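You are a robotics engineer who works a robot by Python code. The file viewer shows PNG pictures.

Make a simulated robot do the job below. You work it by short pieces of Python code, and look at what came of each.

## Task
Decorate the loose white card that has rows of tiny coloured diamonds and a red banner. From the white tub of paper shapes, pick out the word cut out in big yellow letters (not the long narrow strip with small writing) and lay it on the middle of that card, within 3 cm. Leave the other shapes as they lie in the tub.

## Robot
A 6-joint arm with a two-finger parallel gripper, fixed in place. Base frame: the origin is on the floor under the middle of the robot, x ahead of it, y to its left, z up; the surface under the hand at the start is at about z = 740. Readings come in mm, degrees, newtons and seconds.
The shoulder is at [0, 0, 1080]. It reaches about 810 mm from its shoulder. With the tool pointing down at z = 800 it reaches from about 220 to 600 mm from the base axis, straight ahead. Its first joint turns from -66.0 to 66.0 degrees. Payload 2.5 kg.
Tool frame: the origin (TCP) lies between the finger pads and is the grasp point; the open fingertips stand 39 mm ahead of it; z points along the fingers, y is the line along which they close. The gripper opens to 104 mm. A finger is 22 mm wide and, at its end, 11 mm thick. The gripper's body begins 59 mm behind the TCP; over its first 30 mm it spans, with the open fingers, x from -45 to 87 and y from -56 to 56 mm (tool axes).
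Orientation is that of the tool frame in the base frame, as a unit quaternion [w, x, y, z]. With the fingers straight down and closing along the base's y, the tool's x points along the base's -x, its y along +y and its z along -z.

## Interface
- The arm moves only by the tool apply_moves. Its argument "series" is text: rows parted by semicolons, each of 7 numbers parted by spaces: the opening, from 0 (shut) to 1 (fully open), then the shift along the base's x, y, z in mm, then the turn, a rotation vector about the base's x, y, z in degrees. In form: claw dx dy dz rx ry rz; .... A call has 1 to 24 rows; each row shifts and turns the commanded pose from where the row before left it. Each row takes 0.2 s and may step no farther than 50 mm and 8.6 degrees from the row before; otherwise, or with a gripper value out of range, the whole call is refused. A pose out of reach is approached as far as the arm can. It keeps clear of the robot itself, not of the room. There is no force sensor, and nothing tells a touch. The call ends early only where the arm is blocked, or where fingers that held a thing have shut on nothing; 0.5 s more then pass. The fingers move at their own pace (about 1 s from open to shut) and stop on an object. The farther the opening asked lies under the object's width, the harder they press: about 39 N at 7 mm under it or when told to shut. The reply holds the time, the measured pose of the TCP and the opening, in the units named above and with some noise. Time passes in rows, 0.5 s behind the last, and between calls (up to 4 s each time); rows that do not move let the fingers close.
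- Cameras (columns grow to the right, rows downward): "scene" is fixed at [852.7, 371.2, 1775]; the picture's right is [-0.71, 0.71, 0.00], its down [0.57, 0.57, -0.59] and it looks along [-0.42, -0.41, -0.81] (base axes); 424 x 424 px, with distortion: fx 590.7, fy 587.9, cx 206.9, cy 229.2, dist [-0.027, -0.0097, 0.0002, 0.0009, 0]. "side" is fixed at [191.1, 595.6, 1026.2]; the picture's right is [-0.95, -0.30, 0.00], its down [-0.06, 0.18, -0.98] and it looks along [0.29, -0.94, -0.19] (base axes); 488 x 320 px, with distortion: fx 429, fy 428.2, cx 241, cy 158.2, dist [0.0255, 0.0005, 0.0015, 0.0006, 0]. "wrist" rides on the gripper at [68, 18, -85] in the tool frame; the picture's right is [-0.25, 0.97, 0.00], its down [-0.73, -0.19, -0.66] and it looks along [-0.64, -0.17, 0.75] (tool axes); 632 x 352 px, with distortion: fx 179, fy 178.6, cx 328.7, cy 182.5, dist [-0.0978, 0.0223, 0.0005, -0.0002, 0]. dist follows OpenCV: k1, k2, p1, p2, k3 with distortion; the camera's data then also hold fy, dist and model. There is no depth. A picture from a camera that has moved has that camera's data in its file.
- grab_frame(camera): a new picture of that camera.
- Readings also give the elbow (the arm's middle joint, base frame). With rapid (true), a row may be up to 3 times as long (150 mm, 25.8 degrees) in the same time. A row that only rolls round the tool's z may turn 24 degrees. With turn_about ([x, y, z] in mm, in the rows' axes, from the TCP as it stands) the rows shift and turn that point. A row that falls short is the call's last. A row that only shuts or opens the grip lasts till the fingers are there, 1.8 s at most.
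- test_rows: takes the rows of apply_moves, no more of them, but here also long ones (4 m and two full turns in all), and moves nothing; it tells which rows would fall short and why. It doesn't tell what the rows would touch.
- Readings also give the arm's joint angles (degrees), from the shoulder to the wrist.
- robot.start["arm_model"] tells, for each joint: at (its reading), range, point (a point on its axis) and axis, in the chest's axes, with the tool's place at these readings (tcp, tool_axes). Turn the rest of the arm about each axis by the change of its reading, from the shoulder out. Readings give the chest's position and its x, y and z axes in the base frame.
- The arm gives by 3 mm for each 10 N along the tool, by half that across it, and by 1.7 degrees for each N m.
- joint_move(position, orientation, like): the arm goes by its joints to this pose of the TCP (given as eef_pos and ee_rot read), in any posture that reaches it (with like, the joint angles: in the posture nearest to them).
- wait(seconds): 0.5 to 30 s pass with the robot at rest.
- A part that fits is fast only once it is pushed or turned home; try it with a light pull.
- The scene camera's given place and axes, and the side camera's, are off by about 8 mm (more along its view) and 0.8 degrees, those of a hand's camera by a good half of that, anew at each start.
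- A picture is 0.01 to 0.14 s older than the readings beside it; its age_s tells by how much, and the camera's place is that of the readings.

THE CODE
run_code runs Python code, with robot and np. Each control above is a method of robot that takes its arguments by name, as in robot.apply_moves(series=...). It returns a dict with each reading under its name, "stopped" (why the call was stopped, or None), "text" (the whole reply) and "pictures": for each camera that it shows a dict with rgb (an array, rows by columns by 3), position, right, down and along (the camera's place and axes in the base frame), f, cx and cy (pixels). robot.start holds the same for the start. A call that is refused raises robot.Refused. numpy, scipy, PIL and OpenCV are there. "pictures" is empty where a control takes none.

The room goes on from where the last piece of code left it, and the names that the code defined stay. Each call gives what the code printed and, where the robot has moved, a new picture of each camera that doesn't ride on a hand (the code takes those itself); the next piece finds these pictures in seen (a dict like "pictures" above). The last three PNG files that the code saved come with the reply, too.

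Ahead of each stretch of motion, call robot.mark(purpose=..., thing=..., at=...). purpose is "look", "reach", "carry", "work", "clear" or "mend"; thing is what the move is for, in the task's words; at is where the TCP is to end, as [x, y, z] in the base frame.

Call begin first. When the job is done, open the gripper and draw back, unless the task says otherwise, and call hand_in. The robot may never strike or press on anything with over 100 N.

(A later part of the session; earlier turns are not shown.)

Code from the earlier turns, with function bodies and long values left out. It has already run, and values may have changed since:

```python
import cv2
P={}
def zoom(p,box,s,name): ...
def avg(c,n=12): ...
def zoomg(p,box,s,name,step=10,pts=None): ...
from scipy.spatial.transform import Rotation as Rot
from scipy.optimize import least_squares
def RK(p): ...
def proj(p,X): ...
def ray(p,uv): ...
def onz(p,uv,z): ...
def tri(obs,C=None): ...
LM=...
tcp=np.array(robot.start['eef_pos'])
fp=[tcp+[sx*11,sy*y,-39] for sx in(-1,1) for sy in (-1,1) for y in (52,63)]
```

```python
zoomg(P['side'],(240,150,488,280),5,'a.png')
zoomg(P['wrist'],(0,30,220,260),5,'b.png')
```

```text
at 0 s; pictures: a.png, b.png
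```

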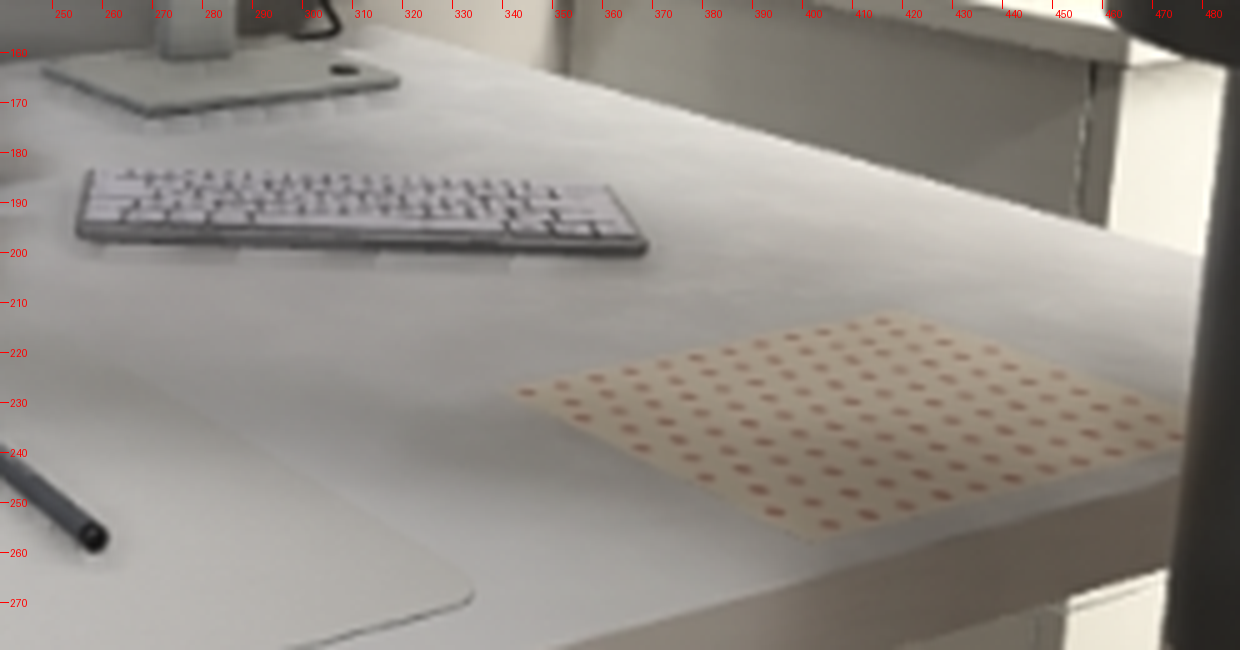

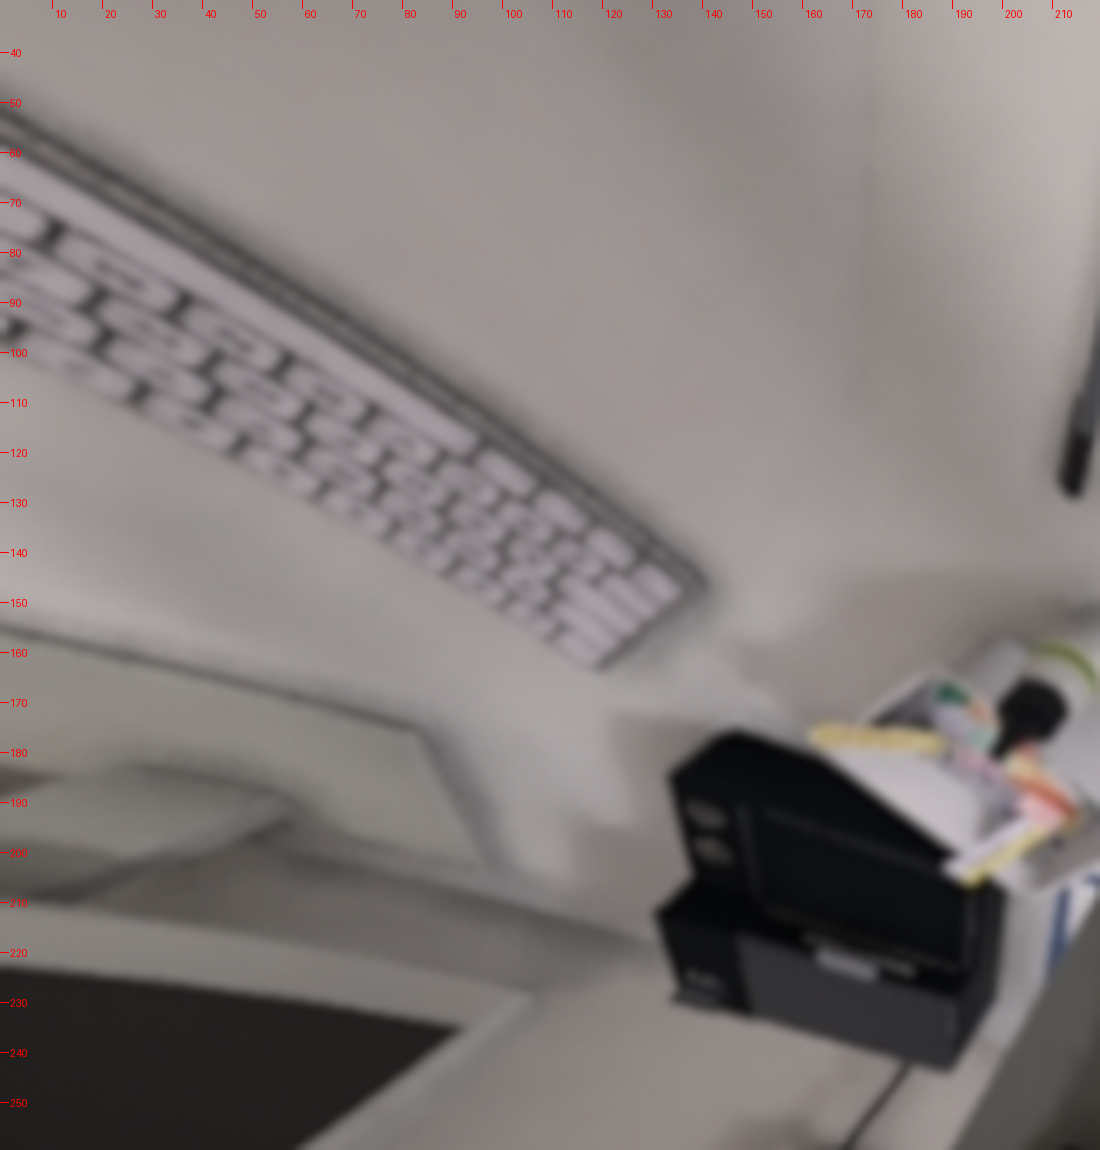

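```python
LM.update({'b1':dict(scene=(261.7,386.3),side=(135.8,286.8),wrist=(335,107)),
'b2':dict(scene=(78.8,397.2),side=(82.6,216.2),wrist=(282.6,210.3)),
'sun':dict(scene=(221.8,402.5),side=(101,268.5),wrist=(329.4,144.5)),
'red':dict(scene=(231.5,403.6),side=(101.7,273),wrist=(334.7,139.1)),
'blue':dict(scene=(44,359.2),side=(112.7,202.1)),
'd1':dict(scene=(230.8,214.8),side=(345,228)),
'd2':dict(scene=(229.6,155),side=(416.2,213.7)),
'd3':dict(scene=(271,215),side=(380.8,245)),
})
FX=[('scene',(11,-52),(259.5,299.3)),('scene',(-11,-52),(268.5,291.3)),('scene',(11,52),(311.5,343)),('scene',(11,63),(316.7,347.2)),
('side',(11,63),(116.3,133)),('side',(-11,52),(138.5,133.3)),('side',(11,-52),(166,122)),('side',(-11,-52),(180.5,122.6)),('side',(-11,-63),(183.9,121.5)),
('wrist',(-11,-52),(265,152.7)),('wrist',(11,-52),(276.3,173.5)),('wrist',(-11,52),(403,120.7)),('wrist',(11,52),(403.5,146.5))]
def adj(p,v):
    q=dict(p); R,K=RK(p); R2=Rot.from_rotvec(np.radians(v[3:6])).as_matrix()@R
    q['position']=p['position']+R.T@v[:3]; q['right'],q['down'],q['along']=R2; return q
names=[k for k in LM if k!='top']
X0=np.array([tri(LM[k])[0] for k in names])
cs=['scene','side','wrist']
def res(x):
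    C={c:adj(P[c],x[6*i:6*i+6]) for i,c in enumerate(cs)}
    X=x[18:].reshape(-1,3); r=[]
    for k,Xk in zip(names,X):
        for c,uv in LM[k].items(): r+=list((proj(C[c],Xk)[0]-uv)/(0.7 if k in('glue','sw','sy','pen') else 0.3))
    for c,(a,b),uv in FX: r+=list((proj(C[c],tcp+[a,b,-39])[0]-uv)/(1.5 if c=='wrist' else 0.8))
    r+=list(x[:6]/[6,6,10,.7,.7,.7])+list(x[6:12]/[6,6,10,.7,.7,.7])+list(x[12:18]/[3,3,6,.4,.4,.4])
    z=[X[names.index(k)][2] for k in 'ABCD']; r+=list((z-np.mean(z))/.2)
    z=[X[names.index(k)][2] for k in ['d1','d2','d3','blue']]; r+=list((z-np.mean(z))/.5)
    return np.array(r)
s=least_squares(res,np.r_[np.zeros(18),X0.ravel()])
print(s.cost,s.x[:18].reshape(3,6))
for k,X in zip(names,s.x[18:].reshape(-1,3)): print(k,X)
V={c:s.x[6*i:6*i+6] for i,c in enumerate(cs)}
C={c:adj(P[c],V[c]) for c in cs}
for c,(a,b),uv in FX: print(c,a,b,proj(C[c],tcp+[a,b,-39])[0]-uv)
print('top',tri(LM['top'],C))
print('bot',tri(dict(scene=(101,275.7),wrist=(189,178.5)),C))
for n,o in {'t1':dict(scene=(99.5,248.8),side=(220.5,179.3)),'t2':dict(scene=(138.3,271.2),side=(216,191.3),wrist=(186,161.5)),'t3':dict(scene=(99.8,318),side=(156,190.2)),'t4':dict(scene=(59.3,293.5),side=(166.3,178))}.items(): print(n,tri(o,C))
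```

```text
14.330103564347697 [[-0.84 -0.2  15.65 -1.32  0.15  0.3 ]
 [ 0.33  0.66 -2.86  0.45 -0.07  0.23]
 [-2.39 -2.63  3.18 -0.17  0.19  0.21]]
A [497.52 -34.22 741.51]
B [547.1   14.27 741.49]
C [433.41  34.48 741.45]
D [481.34  80.7  741.47]
glue [ 513.75 -136.94  836.87]
sw [ 592.84 -271.91  792.51]
sy [ 607.26 -265.65  793.5 ]
pen [ 453.74 -110.88  744.96]
b1 [480.63 136.57 742.29]
b2 [728.48 -79.33 742.18]
sun [554.12 107.57 744.11]
red [543.6  121.23 745.26]
blue [ 730.   -184.75  739.84]
d1 [ 230.93 -180.38  739.74]
d2 [  98.97 -311.01  739.65]
d3 [ 168.29 -117.26  739.96]
scene 11 -52 [0.05 0.6 ]
scene -11 -52 [0.39 0.15]
scene 11 52 [-0.3  -0.41]
scene 11 63 [0.26 0.15]
side 11 63 [-0.46  0.45]
side -11 52 [ 0.86 -0.27]
side 11 -52 [-0.43 -0.37]
side -11 -52 [ 0.23 -0.31]
side -11 -63 [ 0.38 -0.13]
wrist -11 -52 [ 0.86 -0.53]
wrist 11 -52 [ 1.34 -0.11]
wrist -11 52 [-1.13 -0.29]
wrist 11 52 [-1.44  0.64]
top (array([ 503.02, -265.67,  794.67]), {'scene': array([-0.05, -0.06]), 'side': array([-0.18, -0.09]), 'wrist': array([-0.01, -0.23])})
bot (array([ 543.22, -243.43,  762.26]), {'scene': array([-0.04, -0.37]), 'wrist': array([ 0.39, -0.05])})
t1 (array([ 512.61, -281.46,  785.61]), {'scene': array([-0.05,  0.23]), 'side': array([ 0.21, -0.14])})
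t2 (array([ 490.06, -186.95,  784.48]), {'scene': array([ 0.05, -0.76]), 'side': array([-0.84,  0.26]), 'wrist': array([-0.01, -0.33])})
t3 (array([ 609.89, -158.22,  783.66]), {'scene': array([ 0.09, -0.73]), 'side': array([-0.68,  0.41])})
t4 (array([ 633.55, -253.01,  785.51]), {'scene': array([ 0.  , -0.02]), 'side': array([-0.02,  0.01])})
at 0 s; pictures: none, as the robot has not moved
```

```python
top=np.array([503.0,-265.7,794.7]); bot=np.array([543.2,-243.4,762.3])
def frame(az,el,roll=0):
    a,e=np.radians([az,el]); z=np.array([np.cos(a)*np.cos(e),np.sin(a)*np.cos(e),-np.sin(e)]); x=np.array([-np.sin(a),np.cos(a),0]); y=np.cross(z,x)
    return Rot.from_matrix(np.c_[x,y,z])*Rot.from_euler('z',roll,degrees=True)
def q2R(q): return Rot.from_quat([q[1],q[2],q[3],q[0]])
d=bot-top; print(np.linalg.norm(d),np.degrees(np.arctan2(d[1],d[0])),np.degrees(np.arcsin(-d[2]/np.linalg.norm(d))))
cmd=dict(p=np.array([444.0,138.9,998.2]),R=q2R(robot.start['ee_rot']),g=1.0)
def plan(p1,R1,g1,n,ctrl=(),gspan=(0,1),rspan=(0,1)):
    pts=[cmd['p']]+[np.array(c,float) for c in ctrl]+[np.array(p1,float)]
    def bez(s):
        q=pts
        while len(q)>1: q=[a*(1-s)+b*s for a,b in zip(q,q[1:])]
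        return q[0]
    rv=(R1*cmd['R'].inv()).as_rotvec(degrees=True)
    ease=lambda t:(1-np.cos(np.pi*np.clip(t,0,1)))/2
    rows=[];pp=pts[0];pr=0;path=[]
    for i in range(1,n+1):
        t=i/n; p=bez(ease(t)); r=ease((t-rspan[0])/(rspan[1]-rspan[0]))
        g=cmd['g']+(g1-cmd['g'])*np.clip((t-gspan[0])/(gspan[1]-gspan[0]),0,1)
        rows.append([g,*(p-pp),*(rv*(r-pr))]);pp=p;pr=r;path.append(p)
    return dict(series='; '.join(' '.join('%.3f'%v for v in r) for r in rows),p=np.array(p1,float),R=R1,g=g1,path=np.array(path),rows=np.array(rows))
def go(pl):
    global last
    last=robot.apply_moves(series=pl['series']); cmd.update(p=pl['p'],R=pl['R'],g=pl['g']); print(last['text']); print('cmd',cmd['p'],'roterr',(q2R(last['ee_rot'])*cmd['R'].inv()).as_rotvec(degrees=True))
Rg=frame(29,35); zg=Rg.as_matrix()[:,2]
pre=top-zg*110
pl=plan(pre,Rg,0.25,17,ctrl=[(400,-290,970)],gspan=(0.1,0.8))
print(pl['rows'],pl['path'][-1])
print(robot.test_rows(series=pl['series'])['text'])
card=np.array([onz(C['scene'],uv,741.5) for uv in [(187.8,330.3),(242,331.5),(242.8,368),(186.8,367.5)]]); print(card,card.mean(0))
print('monitor',tri(dict(side=(224,139),wrist=(106,229)),C),onz(C['scene'],(46,180),745),onz(C['scene'],(57,127),745))
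```

```text
56.24135489121869 29.01828731996872 35.175898974898615
[[  1.    -0.74  -7.27  -0.49   0.42  -0.25  -0.48]
 [  0.98  -2.15 -21.22  -1.51   1.25  -0.74  -1.41]
 [  0.92  -3.31 -33.45  -2.69   2.04  -1.2   -2.3 ]
 [  0.86  -4.11 -43.02  -4.1    2.75  -1.63  -3.11]
 [  0.79  -4.47 -49.3   -5.73   3.38  -1.99  -3.82]
 [  0.73  -4.36 -52.01  -7.56   3.88  -2.29  -4.39]
 [  0.67  -3.81 -51.24  -9.48   4.26  -2.51  -4.81]
 [  0.6   -2.93 -47.45 -11.34   4.49  -2.65  -5.08]
 [  0.54  -1.83 -41.36 -12.96   4.57  -2.7   -5.16]
 [  0.48  -0.67 -33.86 -14.13   4.49  -2.65  -5.08]
 [  0.41   0.41 -25.9  -14.68   4.26  -2.51  -4.81]
 [  0.35   1.25 -18.33 -14.47   3.88  -2.29  -4.39]
 [  0.29   1.77 -11.84 -13.42   3.38  -1.99  -3.82]
 [  0.25   1.91  -6.83 -11.52   2.75  -1.63  -3.11]
 [  0.25   1.69  -3.42  -8.85   2.04  -1.2   -2.3 ]
 [  0.25   1.15  -1.42  -5.58   1.25  -0.74  -1.41]
 [  0.25   0.41  -0.36  -1.9    0.42  -0.25  -0.48]] [ 424.19 -309.38  857.79]
every row is in reach
[[497.09 -39.44 741.5 ]
 [424.88  35.62 741.5 ]
 [478.69  88.19 741.5 ]
 [551.42  14.84 741.5 ]] [488.02  24.8  741.5 ]
monitor (array([ 591.31, -529.32,  836.17]), {'side': array([ 0.57, -0.12]), 'wrist': array([0.34, 0.27])}) [ 463.86 -551.11  745.  ] [ 339.33 -680.07  745.  ]
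at 0 s; pictures: scene, side
```

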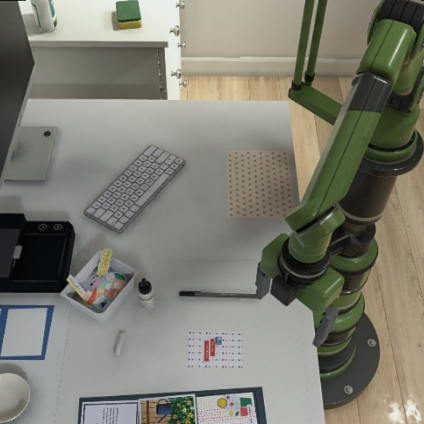

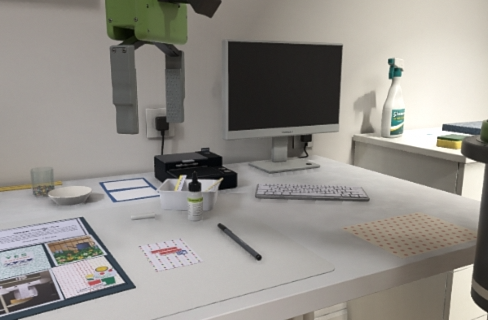

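```python
pre=top-zg*100
pl=plan(pre,Rg,0.2,19,ctrl=[(400,-290,970)],gspan=(0.1,0.8))
print(np.linalg.norm(pl['rows'][:,1:4],axis=1).max())
robot.mark(purpose='reach',thing='word cut out in big yellow letters',at=[float(v) for v in pre])
go(pl)
P1={c:avg(c) for c in cs}; C1={c:adj(P1[c],V[c]) for c in cs}; r1=last
zoomg(P1['wrist'],(0,0,632,352),2,'a.png',step=50,pts=proj(C1['wrist'],[top,bot]))
zoomg(P1['side'],(190,90,330,220),8,'b.png')
zoomg(P1['scene'],(70,150,190,290),8,'c.png')
```

```text
47.24798170098747
clock: 4.3
eef_pos: [431.0, -306.2, 851.1]
ee_rot: [0.234, 0.449, 0.765, 0.399]
gripper_width: 21.8
joint angles: [54.1, 66.6, 0.0, 81.3, 56.2, 67.4, -69.7]
elbow: [183.2, -252.7, 1186.9]
joints allow a turn about the tool's z of: [240.0, -100.0]
chest position: [-0.3, -0.0, 1080.1]
chest axes: [[1.0, 0.0, 0.0], [0.0, 1.0, 0.0], [0.0, 0.0, 1.0]]
cmd [ 431.36 -305.41  852.06] roterr [ 0.05 -0.06  0.19]
at 4 s; pictures: scene, side, a.png, b.png, c.png
```

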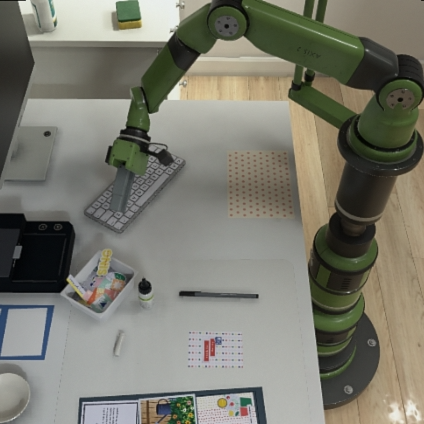

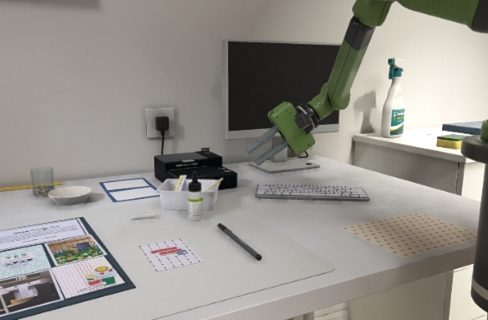

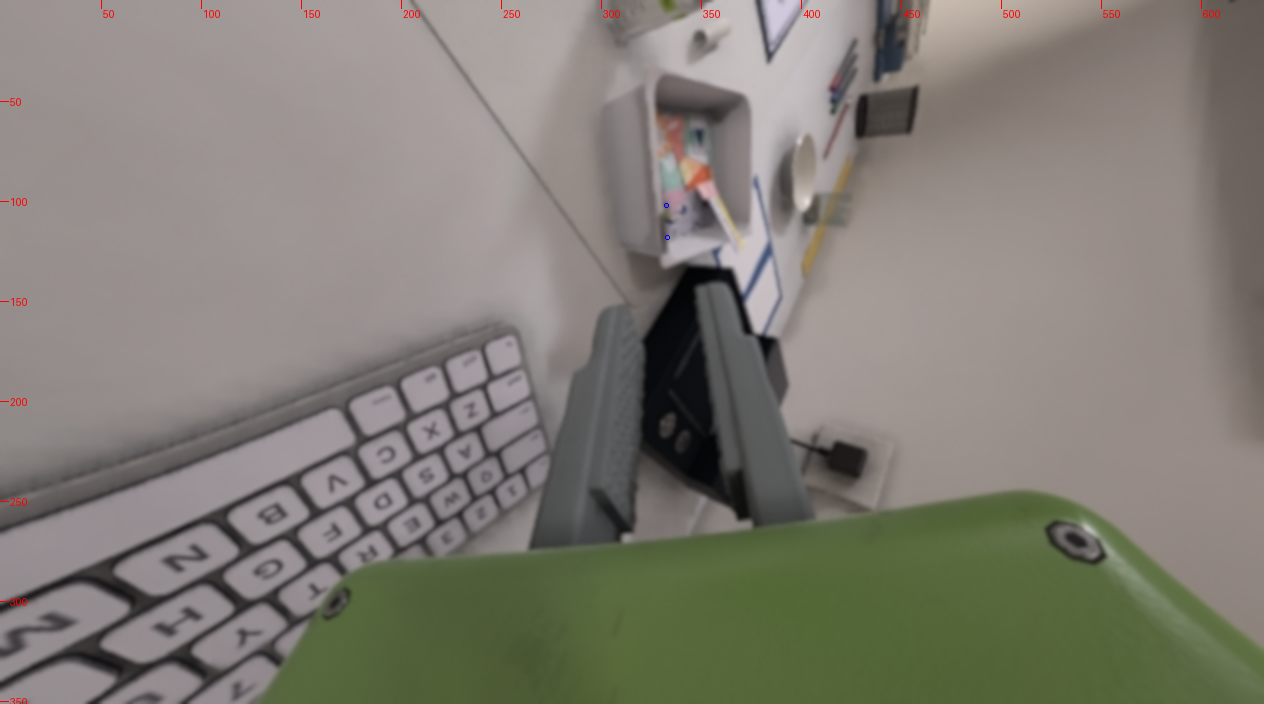

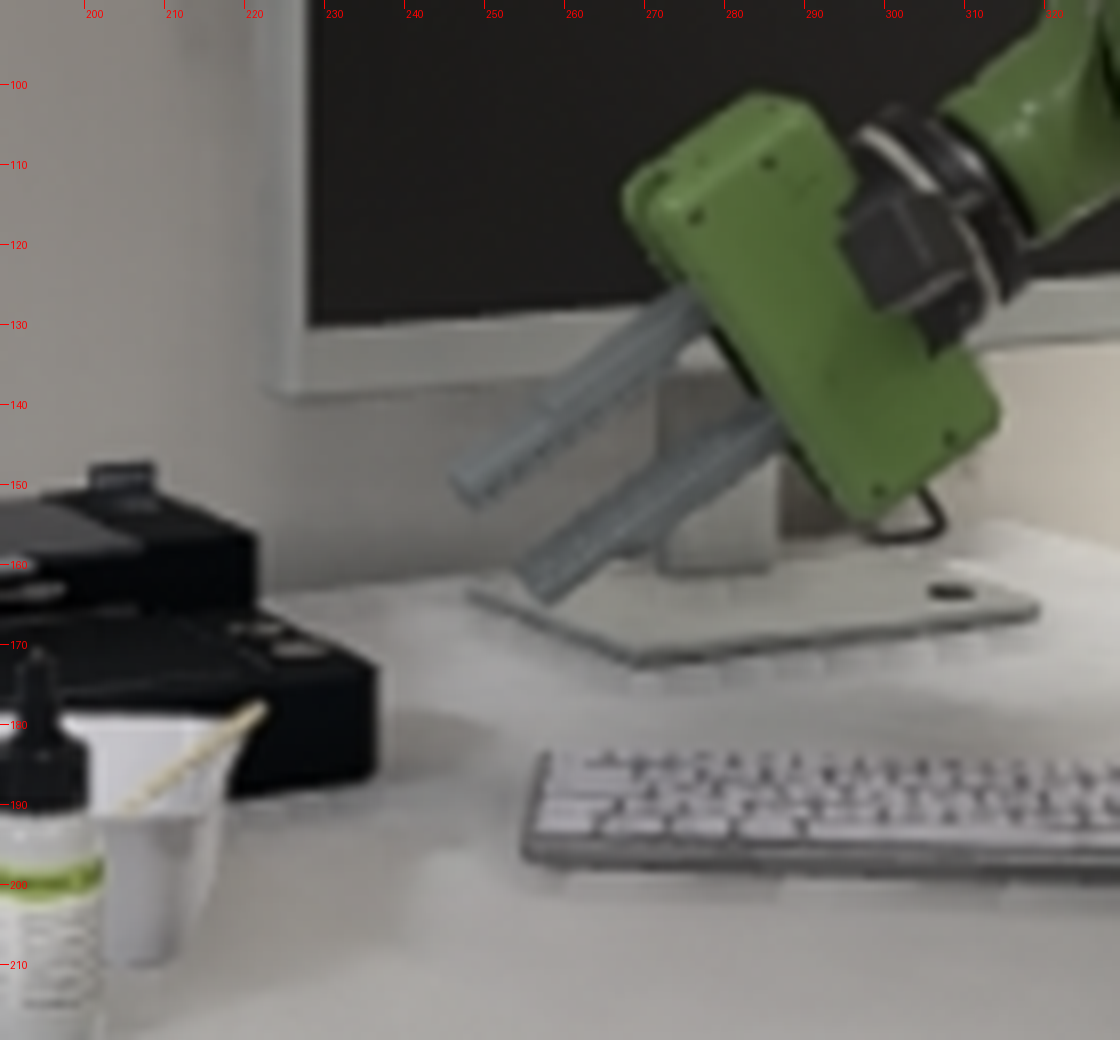

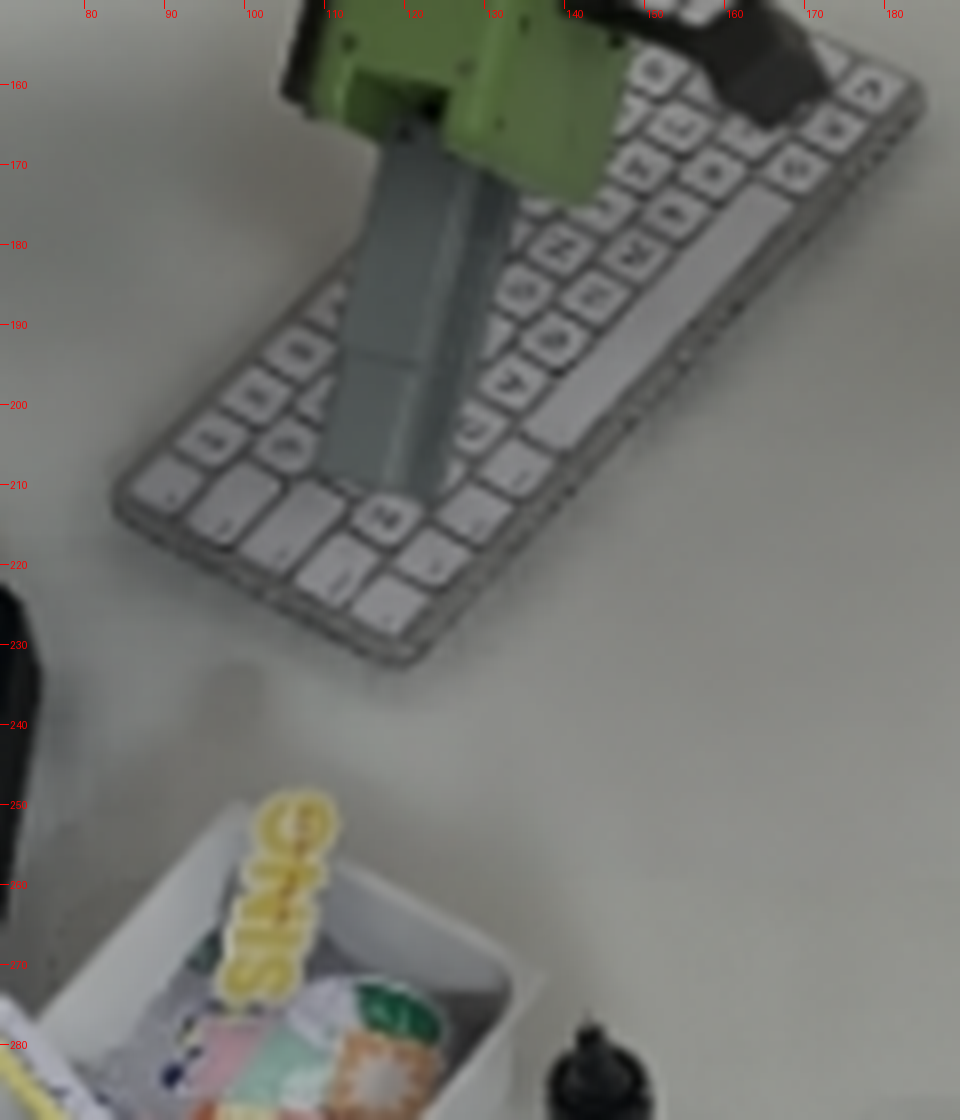

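```python
def T(r,v): return np.array(r['eef_pos'])+q2R(r['ee_rot']).apply(v)
def Ti(r,X): return q2R(r['ee_rot']).inv().apply(np.array(X)-r['eef_pos'])
def tips(r,z=39): 
    h=r['gripper_width']/2
    return [T(r,[sx*11,sy*y,z]) for sx in(-1,1) for sy in(-1,1) for y in (h,h+10)]
g=robot.grab_frame(camera='wrist'); print(g['text'])
zoomg(P1['wrist'],(290,85,380,185),11,'a.png',pts=proj(C1['wrist'],tips(r1)))
zoomg(P1['side'],(198,138,270,200),16,'b.png',pts=proj(C1['side'],tips(r1)))
zoomg(P1['scene'],(85,195,135,280),13,'c.png',pts=proj(C1['scene'],tips(r1)))
```

```text
taken
at 4 s; pictures: a.png, b.png, c.png
```

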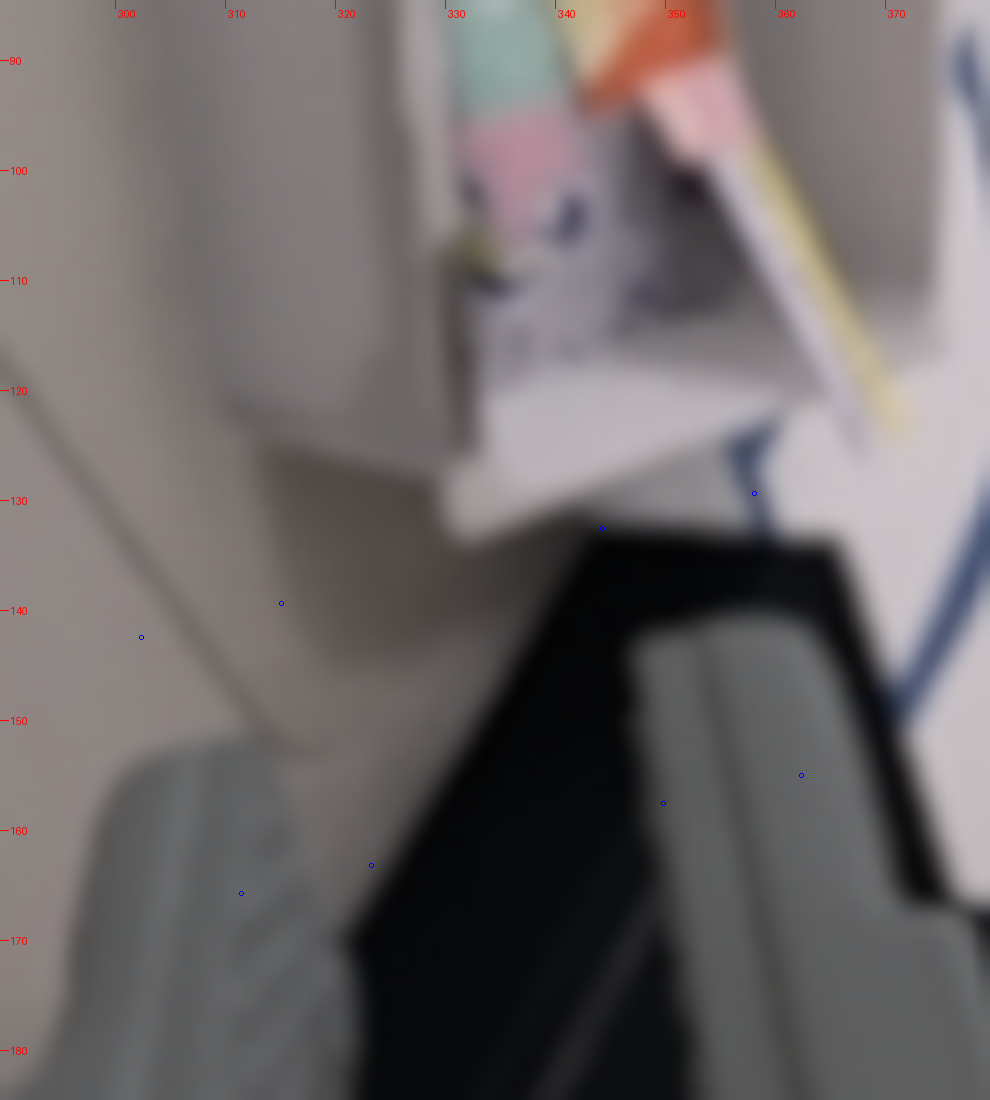

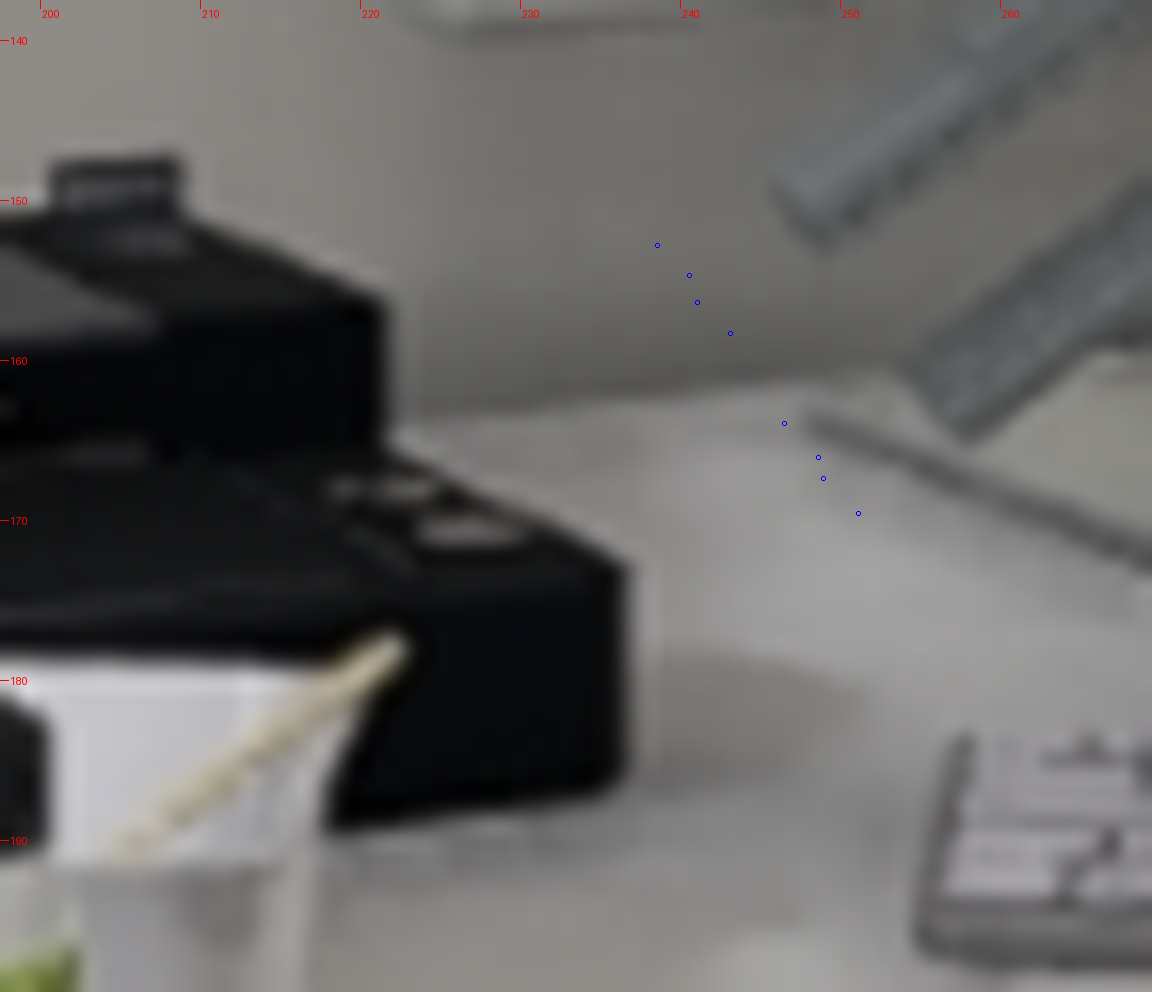

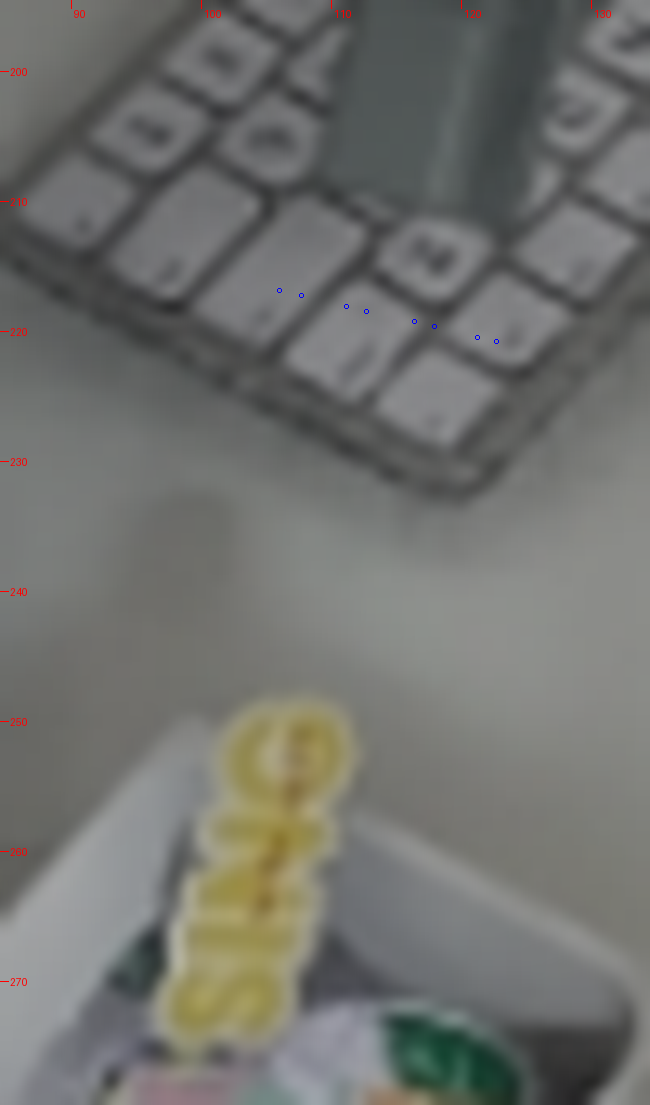

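```python
h=21.8/2
for c,a,b,uv in [('wrist',11,h,(346.7,142.7)),('wrist',11,-h,(313.5,151.5)),('wrist',-11,-h,(322.3,172)),('side',11,-h-10,(258,165.3)),('side',-11,h+10,(245.7,148.8)),('side',11,h,(249.3,153.3)),('scene',-11,h+10,(108.8,208)),('scene',11,-h-10,(124.5,212))]:
    s=least_squares(lambda z:proj(C1[c],T(r1,[a,b,z[0]]))[0]-uv,[20.]); print(c,a,b,s.x,s.fun)
cont=[(101.3,253),(102.5,250),(105,248.7),(108,248.2),(110.7,249.5),(112,252.5),(111,255.5),(110,257),(110.5,259),(109.3,262),(109,266),(108,269),(107.3,272.5),(106,274.6),(103,275),(100,275.6),(97.5,275),(96.3,272.5),(97,269),(97.2,265.5),(98.5,262),(100,260),(100,257.5),(101.7,256)]
def onpl(p,uv,X,n):
    d=ray(p,uv); return p['position']+d*((X-p['position'])@n)/(d@n)
Rw=frame(29,36,10); n=Rw.as_matrix()[:,1]
W=np.array([onpl(C['scene'],uv,top,n) for uv in cont])
print(Rw.inv().apply(W-top))
zoomg(P1['wrist'],(310,90,360,140),18,'a.png',pts=proj(C1['wrist'],W))
zoomg(P1['side'],(195,168,235,200),24,'b.png',pts=proj(C1['side'],W))
zoomg(P['wrist'],(155,160,205,195),20,'c.png',pts=proj(C['wrist'],W))
CC=dict(C); CC['w1']=C1['wrist']
for n_,o in {'t1':dict(scene=(99.5,248.8),side=(220.5,179.3),w1=(331.5,134.8)),'sw':dict(LM['sw'],w1=(367.3,126.5)),'sy':dict(LM['sy'],w1=(372.5,123))}.items():
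    X,e=tri(o,CC); print(n_,X,e,Rw.inv().apply(X-top))
```

```text
wrist 11 10.9 [23.7] [-1.01  0.14]
wrist 11 -10.9 [21.88] [-0.07 -0.01]
wrist -11 -10.9 [27.27] [0.48 0.03]
side 11 -20.9 [21.22] [-0.34 -0.46]
side -11 20.9 [20.83] [-0.54 -0.74]
side 11 10.9 [21.64] [0.25 0.34]
scene -11 20.9 [20.55] [-0.61 -0.15]
scene 11 -20.9 [20.51] [0.26 0.06]
[[-11.14  -0.    12.52]
 [-10.03  -0.     6.02]
 [ -5.15   0.     2.19]
 [  1.22  -0.    -0.32]
 [  7.85  -0.     0.85]
 [ 12.25  -0.     6.04]
 [ 11.59  -0.    12.4 ]
 [ 10.17  -0.    15.84]
 [ 12.29  -0.    19.48]
 [ 11.2   -0.    25.94]
 [ 12.6   -0.    33.89]
 [ 11.94  -0.    40.25]
 [ 12.2    0.    47.43]
 [ 10.42  -0.    52.21]
 [  4.03   0.    54.61]
 [ -2.29  -0.    57.42]
 [ -8.15  -0.    57.61]
 [-12.11  -0.    53.38]
 [-12.38  -0.    46.15]
 [-13.75  -0.    39.19]
 [-12.68  -0.    31.63]
 [-10.38  -0.    26.92]
 [-11.69  -0.    22.02]
 [ -8.69  -0.    18.19]]
t1 [ 513.02 -282.68  785.73] {'scene': array([-0.6 , -0.04]), 'side': array([ 0.23, -0.33]), 'w1': array([-0.25, -0.31])} [-20.62  -3.42   5.7 ]
sw [ 592.29 -271.39  791.54] {'scene': array([ 0.45, -0.02]), 'side': array([-0.  ,  0.46]), 'wrist': array([ 0.43, -0.62]), 'w1': array([0.76, 0.55])} [-40.29  49.47  62.8 ]
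sy [ 606.83 -265.53  792.37] {'scene': array([0.26, 0.44]), 'side': array([-0.15,  0.21]), 'wrist': array([-0.21, -0.97]), 'w1': array([0.74, 0.46])} [-40.48  59.47  74.9 ]
at 4 s; pictures: a.png, b.png, c.png
```

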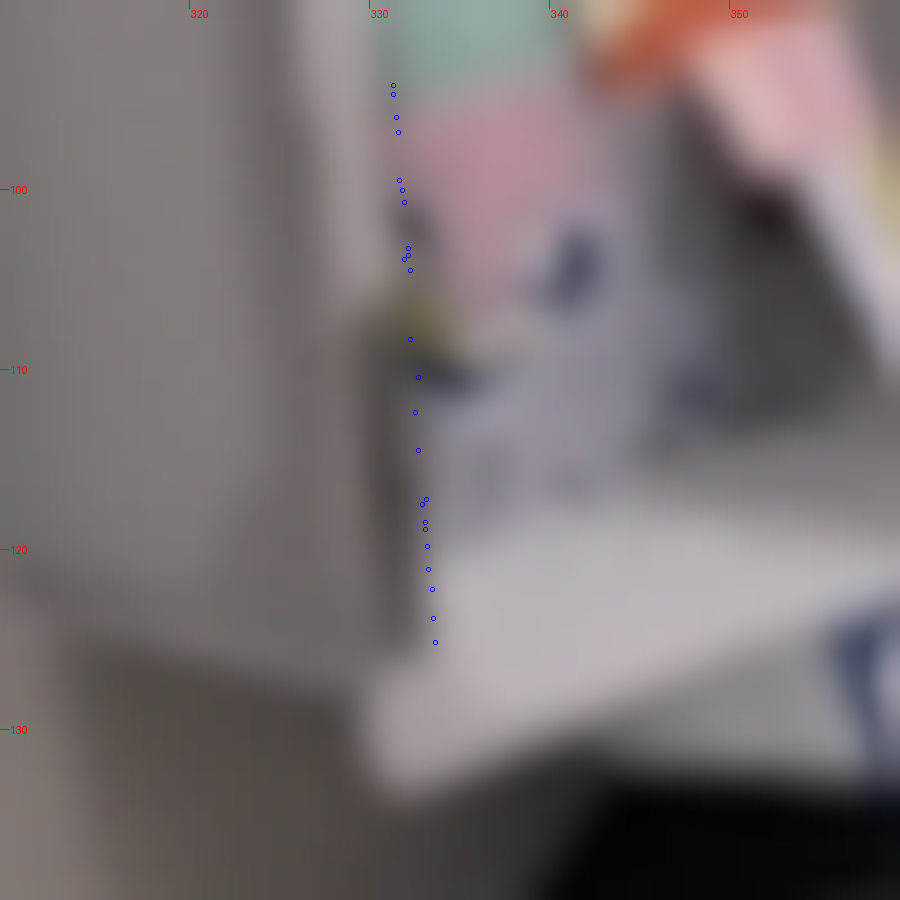

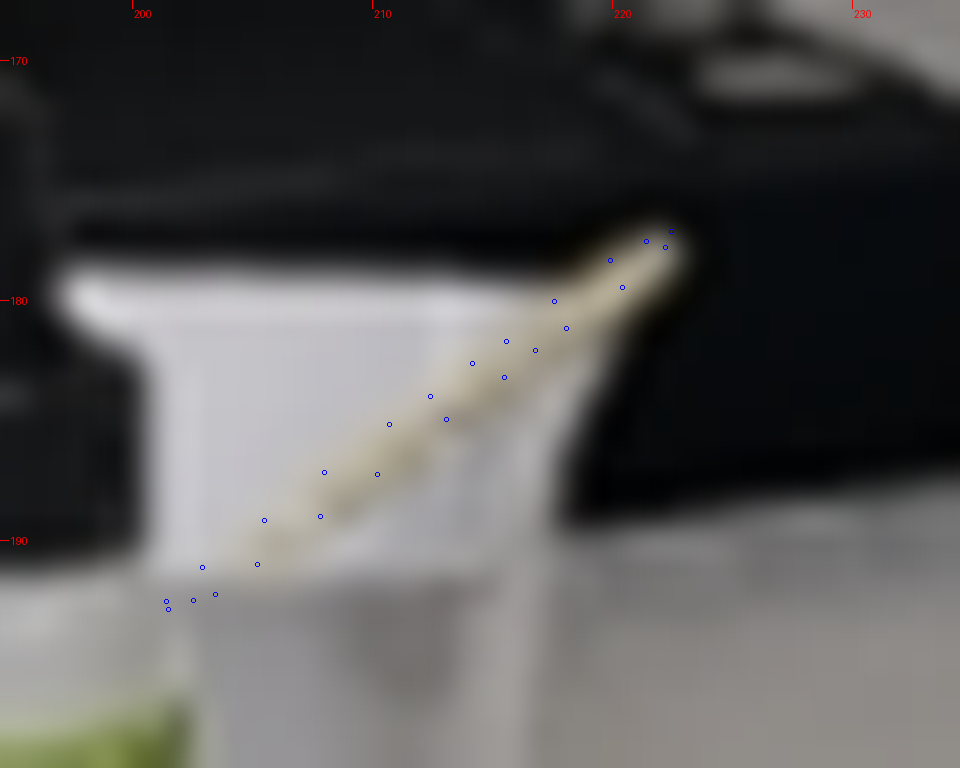

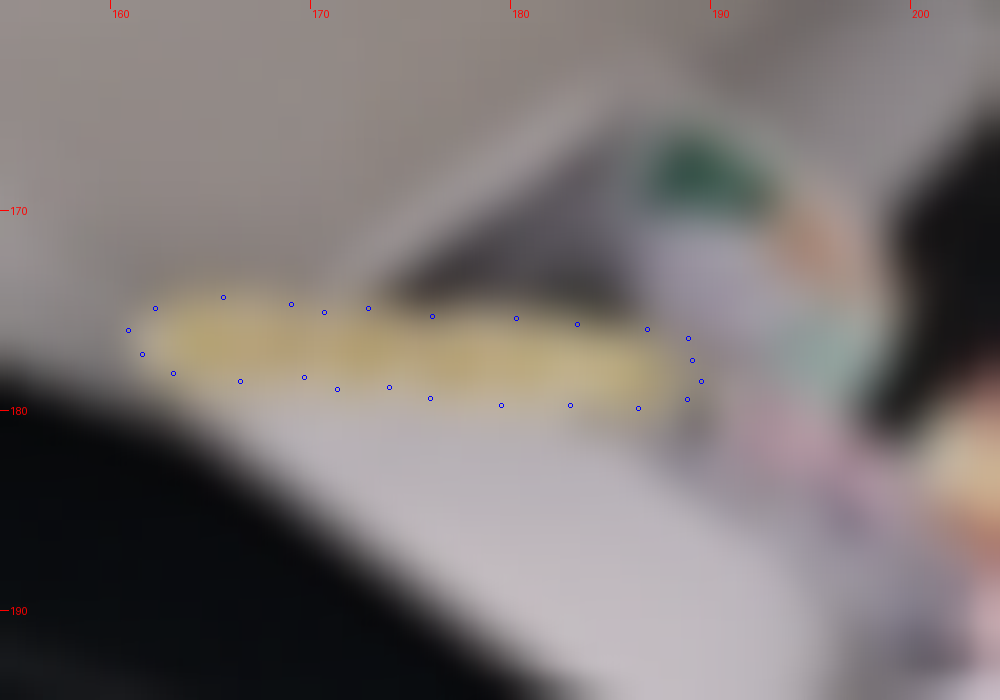

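```python
Rg=frame(13.5,37.2); xg,yg,zg=Rg.as_matrix().T
print(np.degrees(np.arccos(yg@n)))
tipgoal=top+Rw.apply([1.0,-0.7,8.0])
grasp=tipgoal-zg*16.5
near=grasp-zg*16
pl=plan(near,Rg,0.125,7,ctrl=[near-zg*25],gspan=(0,0.5),rspan=(0,0.9))
print(pl['rows'],grasp); t=robot.test_rows(series=pl['series'])['text']; print(t)
assert 'every row' in t
robot.mark(purpose='reach',thing='word cut out in big yellow letters',at=[float(v) for v in near])
go(pl)
P2={c:avg(c) for c in cs}; C2={c:adj(P2[c],V[c]) for c in cs}; r2=last
zoomg(P2['wrist'],(280,90,390,200),10,'a.png',pts=proj(C2['wrist'],np.r_[W,[[513,-282.7,785.7]]]))
zoomg(P2['side'],(195,150,255,200),18,'b.png',pts=proj(C2['side'],tips(r2,19)))
zoomg(P2['scene'],(85,220,140,280),16,'c.png',pts=proj(C2['scene'],tips(r2,19)))
```

```text
0.7246727611435492
[[ 0.18  3.14  3.2  -2.71 -0.05  0.13 -0.94]
 [ 0.16  8.45  8.22 -7.27 -0.13  0.35 -2.6 ]
 [ 0.14 11.36  9.95 -9.65 -0.19  0.48 -3.63]
 [ 0.12 11.42  8.37 -9.53 -0.19  0.5  -3.77]
 [ 0.12  9.22  5.14 -7.52 -0.15  0.4  -2.99]
 [ 0.12  5.79  2.22 -4.61 -0.08  0.2  -1.49]
 [ 0.12  1.95  0.53 -1.53 -0.    0.01 -0.09]] [ 495.08 -264.81  799.56]
every row is in reach
clock: 6.0
eef_pos: [484.5, -267.3, 809.2]
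ee_rot: [0.276, 0.553, 0.704, 0.349]
gripper_width: 13.3
joint angles: [43.6, 68.6, 0.0, 89.2, 91.1, 51.0, -76.3]
elbow: [232.0, -218.4, 1175.1]
joints allow a turn about the tool's z of: [250.0, -90.0]
chest position: [-0.3, -0.0, 1080.1]
chest axes: [[1.0, 0.0, 0.0], [0.0, 1.0, 0.0], [0.0, 0.0, 1.0]]
cmd [ 482.69 -267.78  809.23] roterr [-0.13 -0.09  0.13]
at 6 s; pictures: scene, side, a.png, b.png, c.png
```

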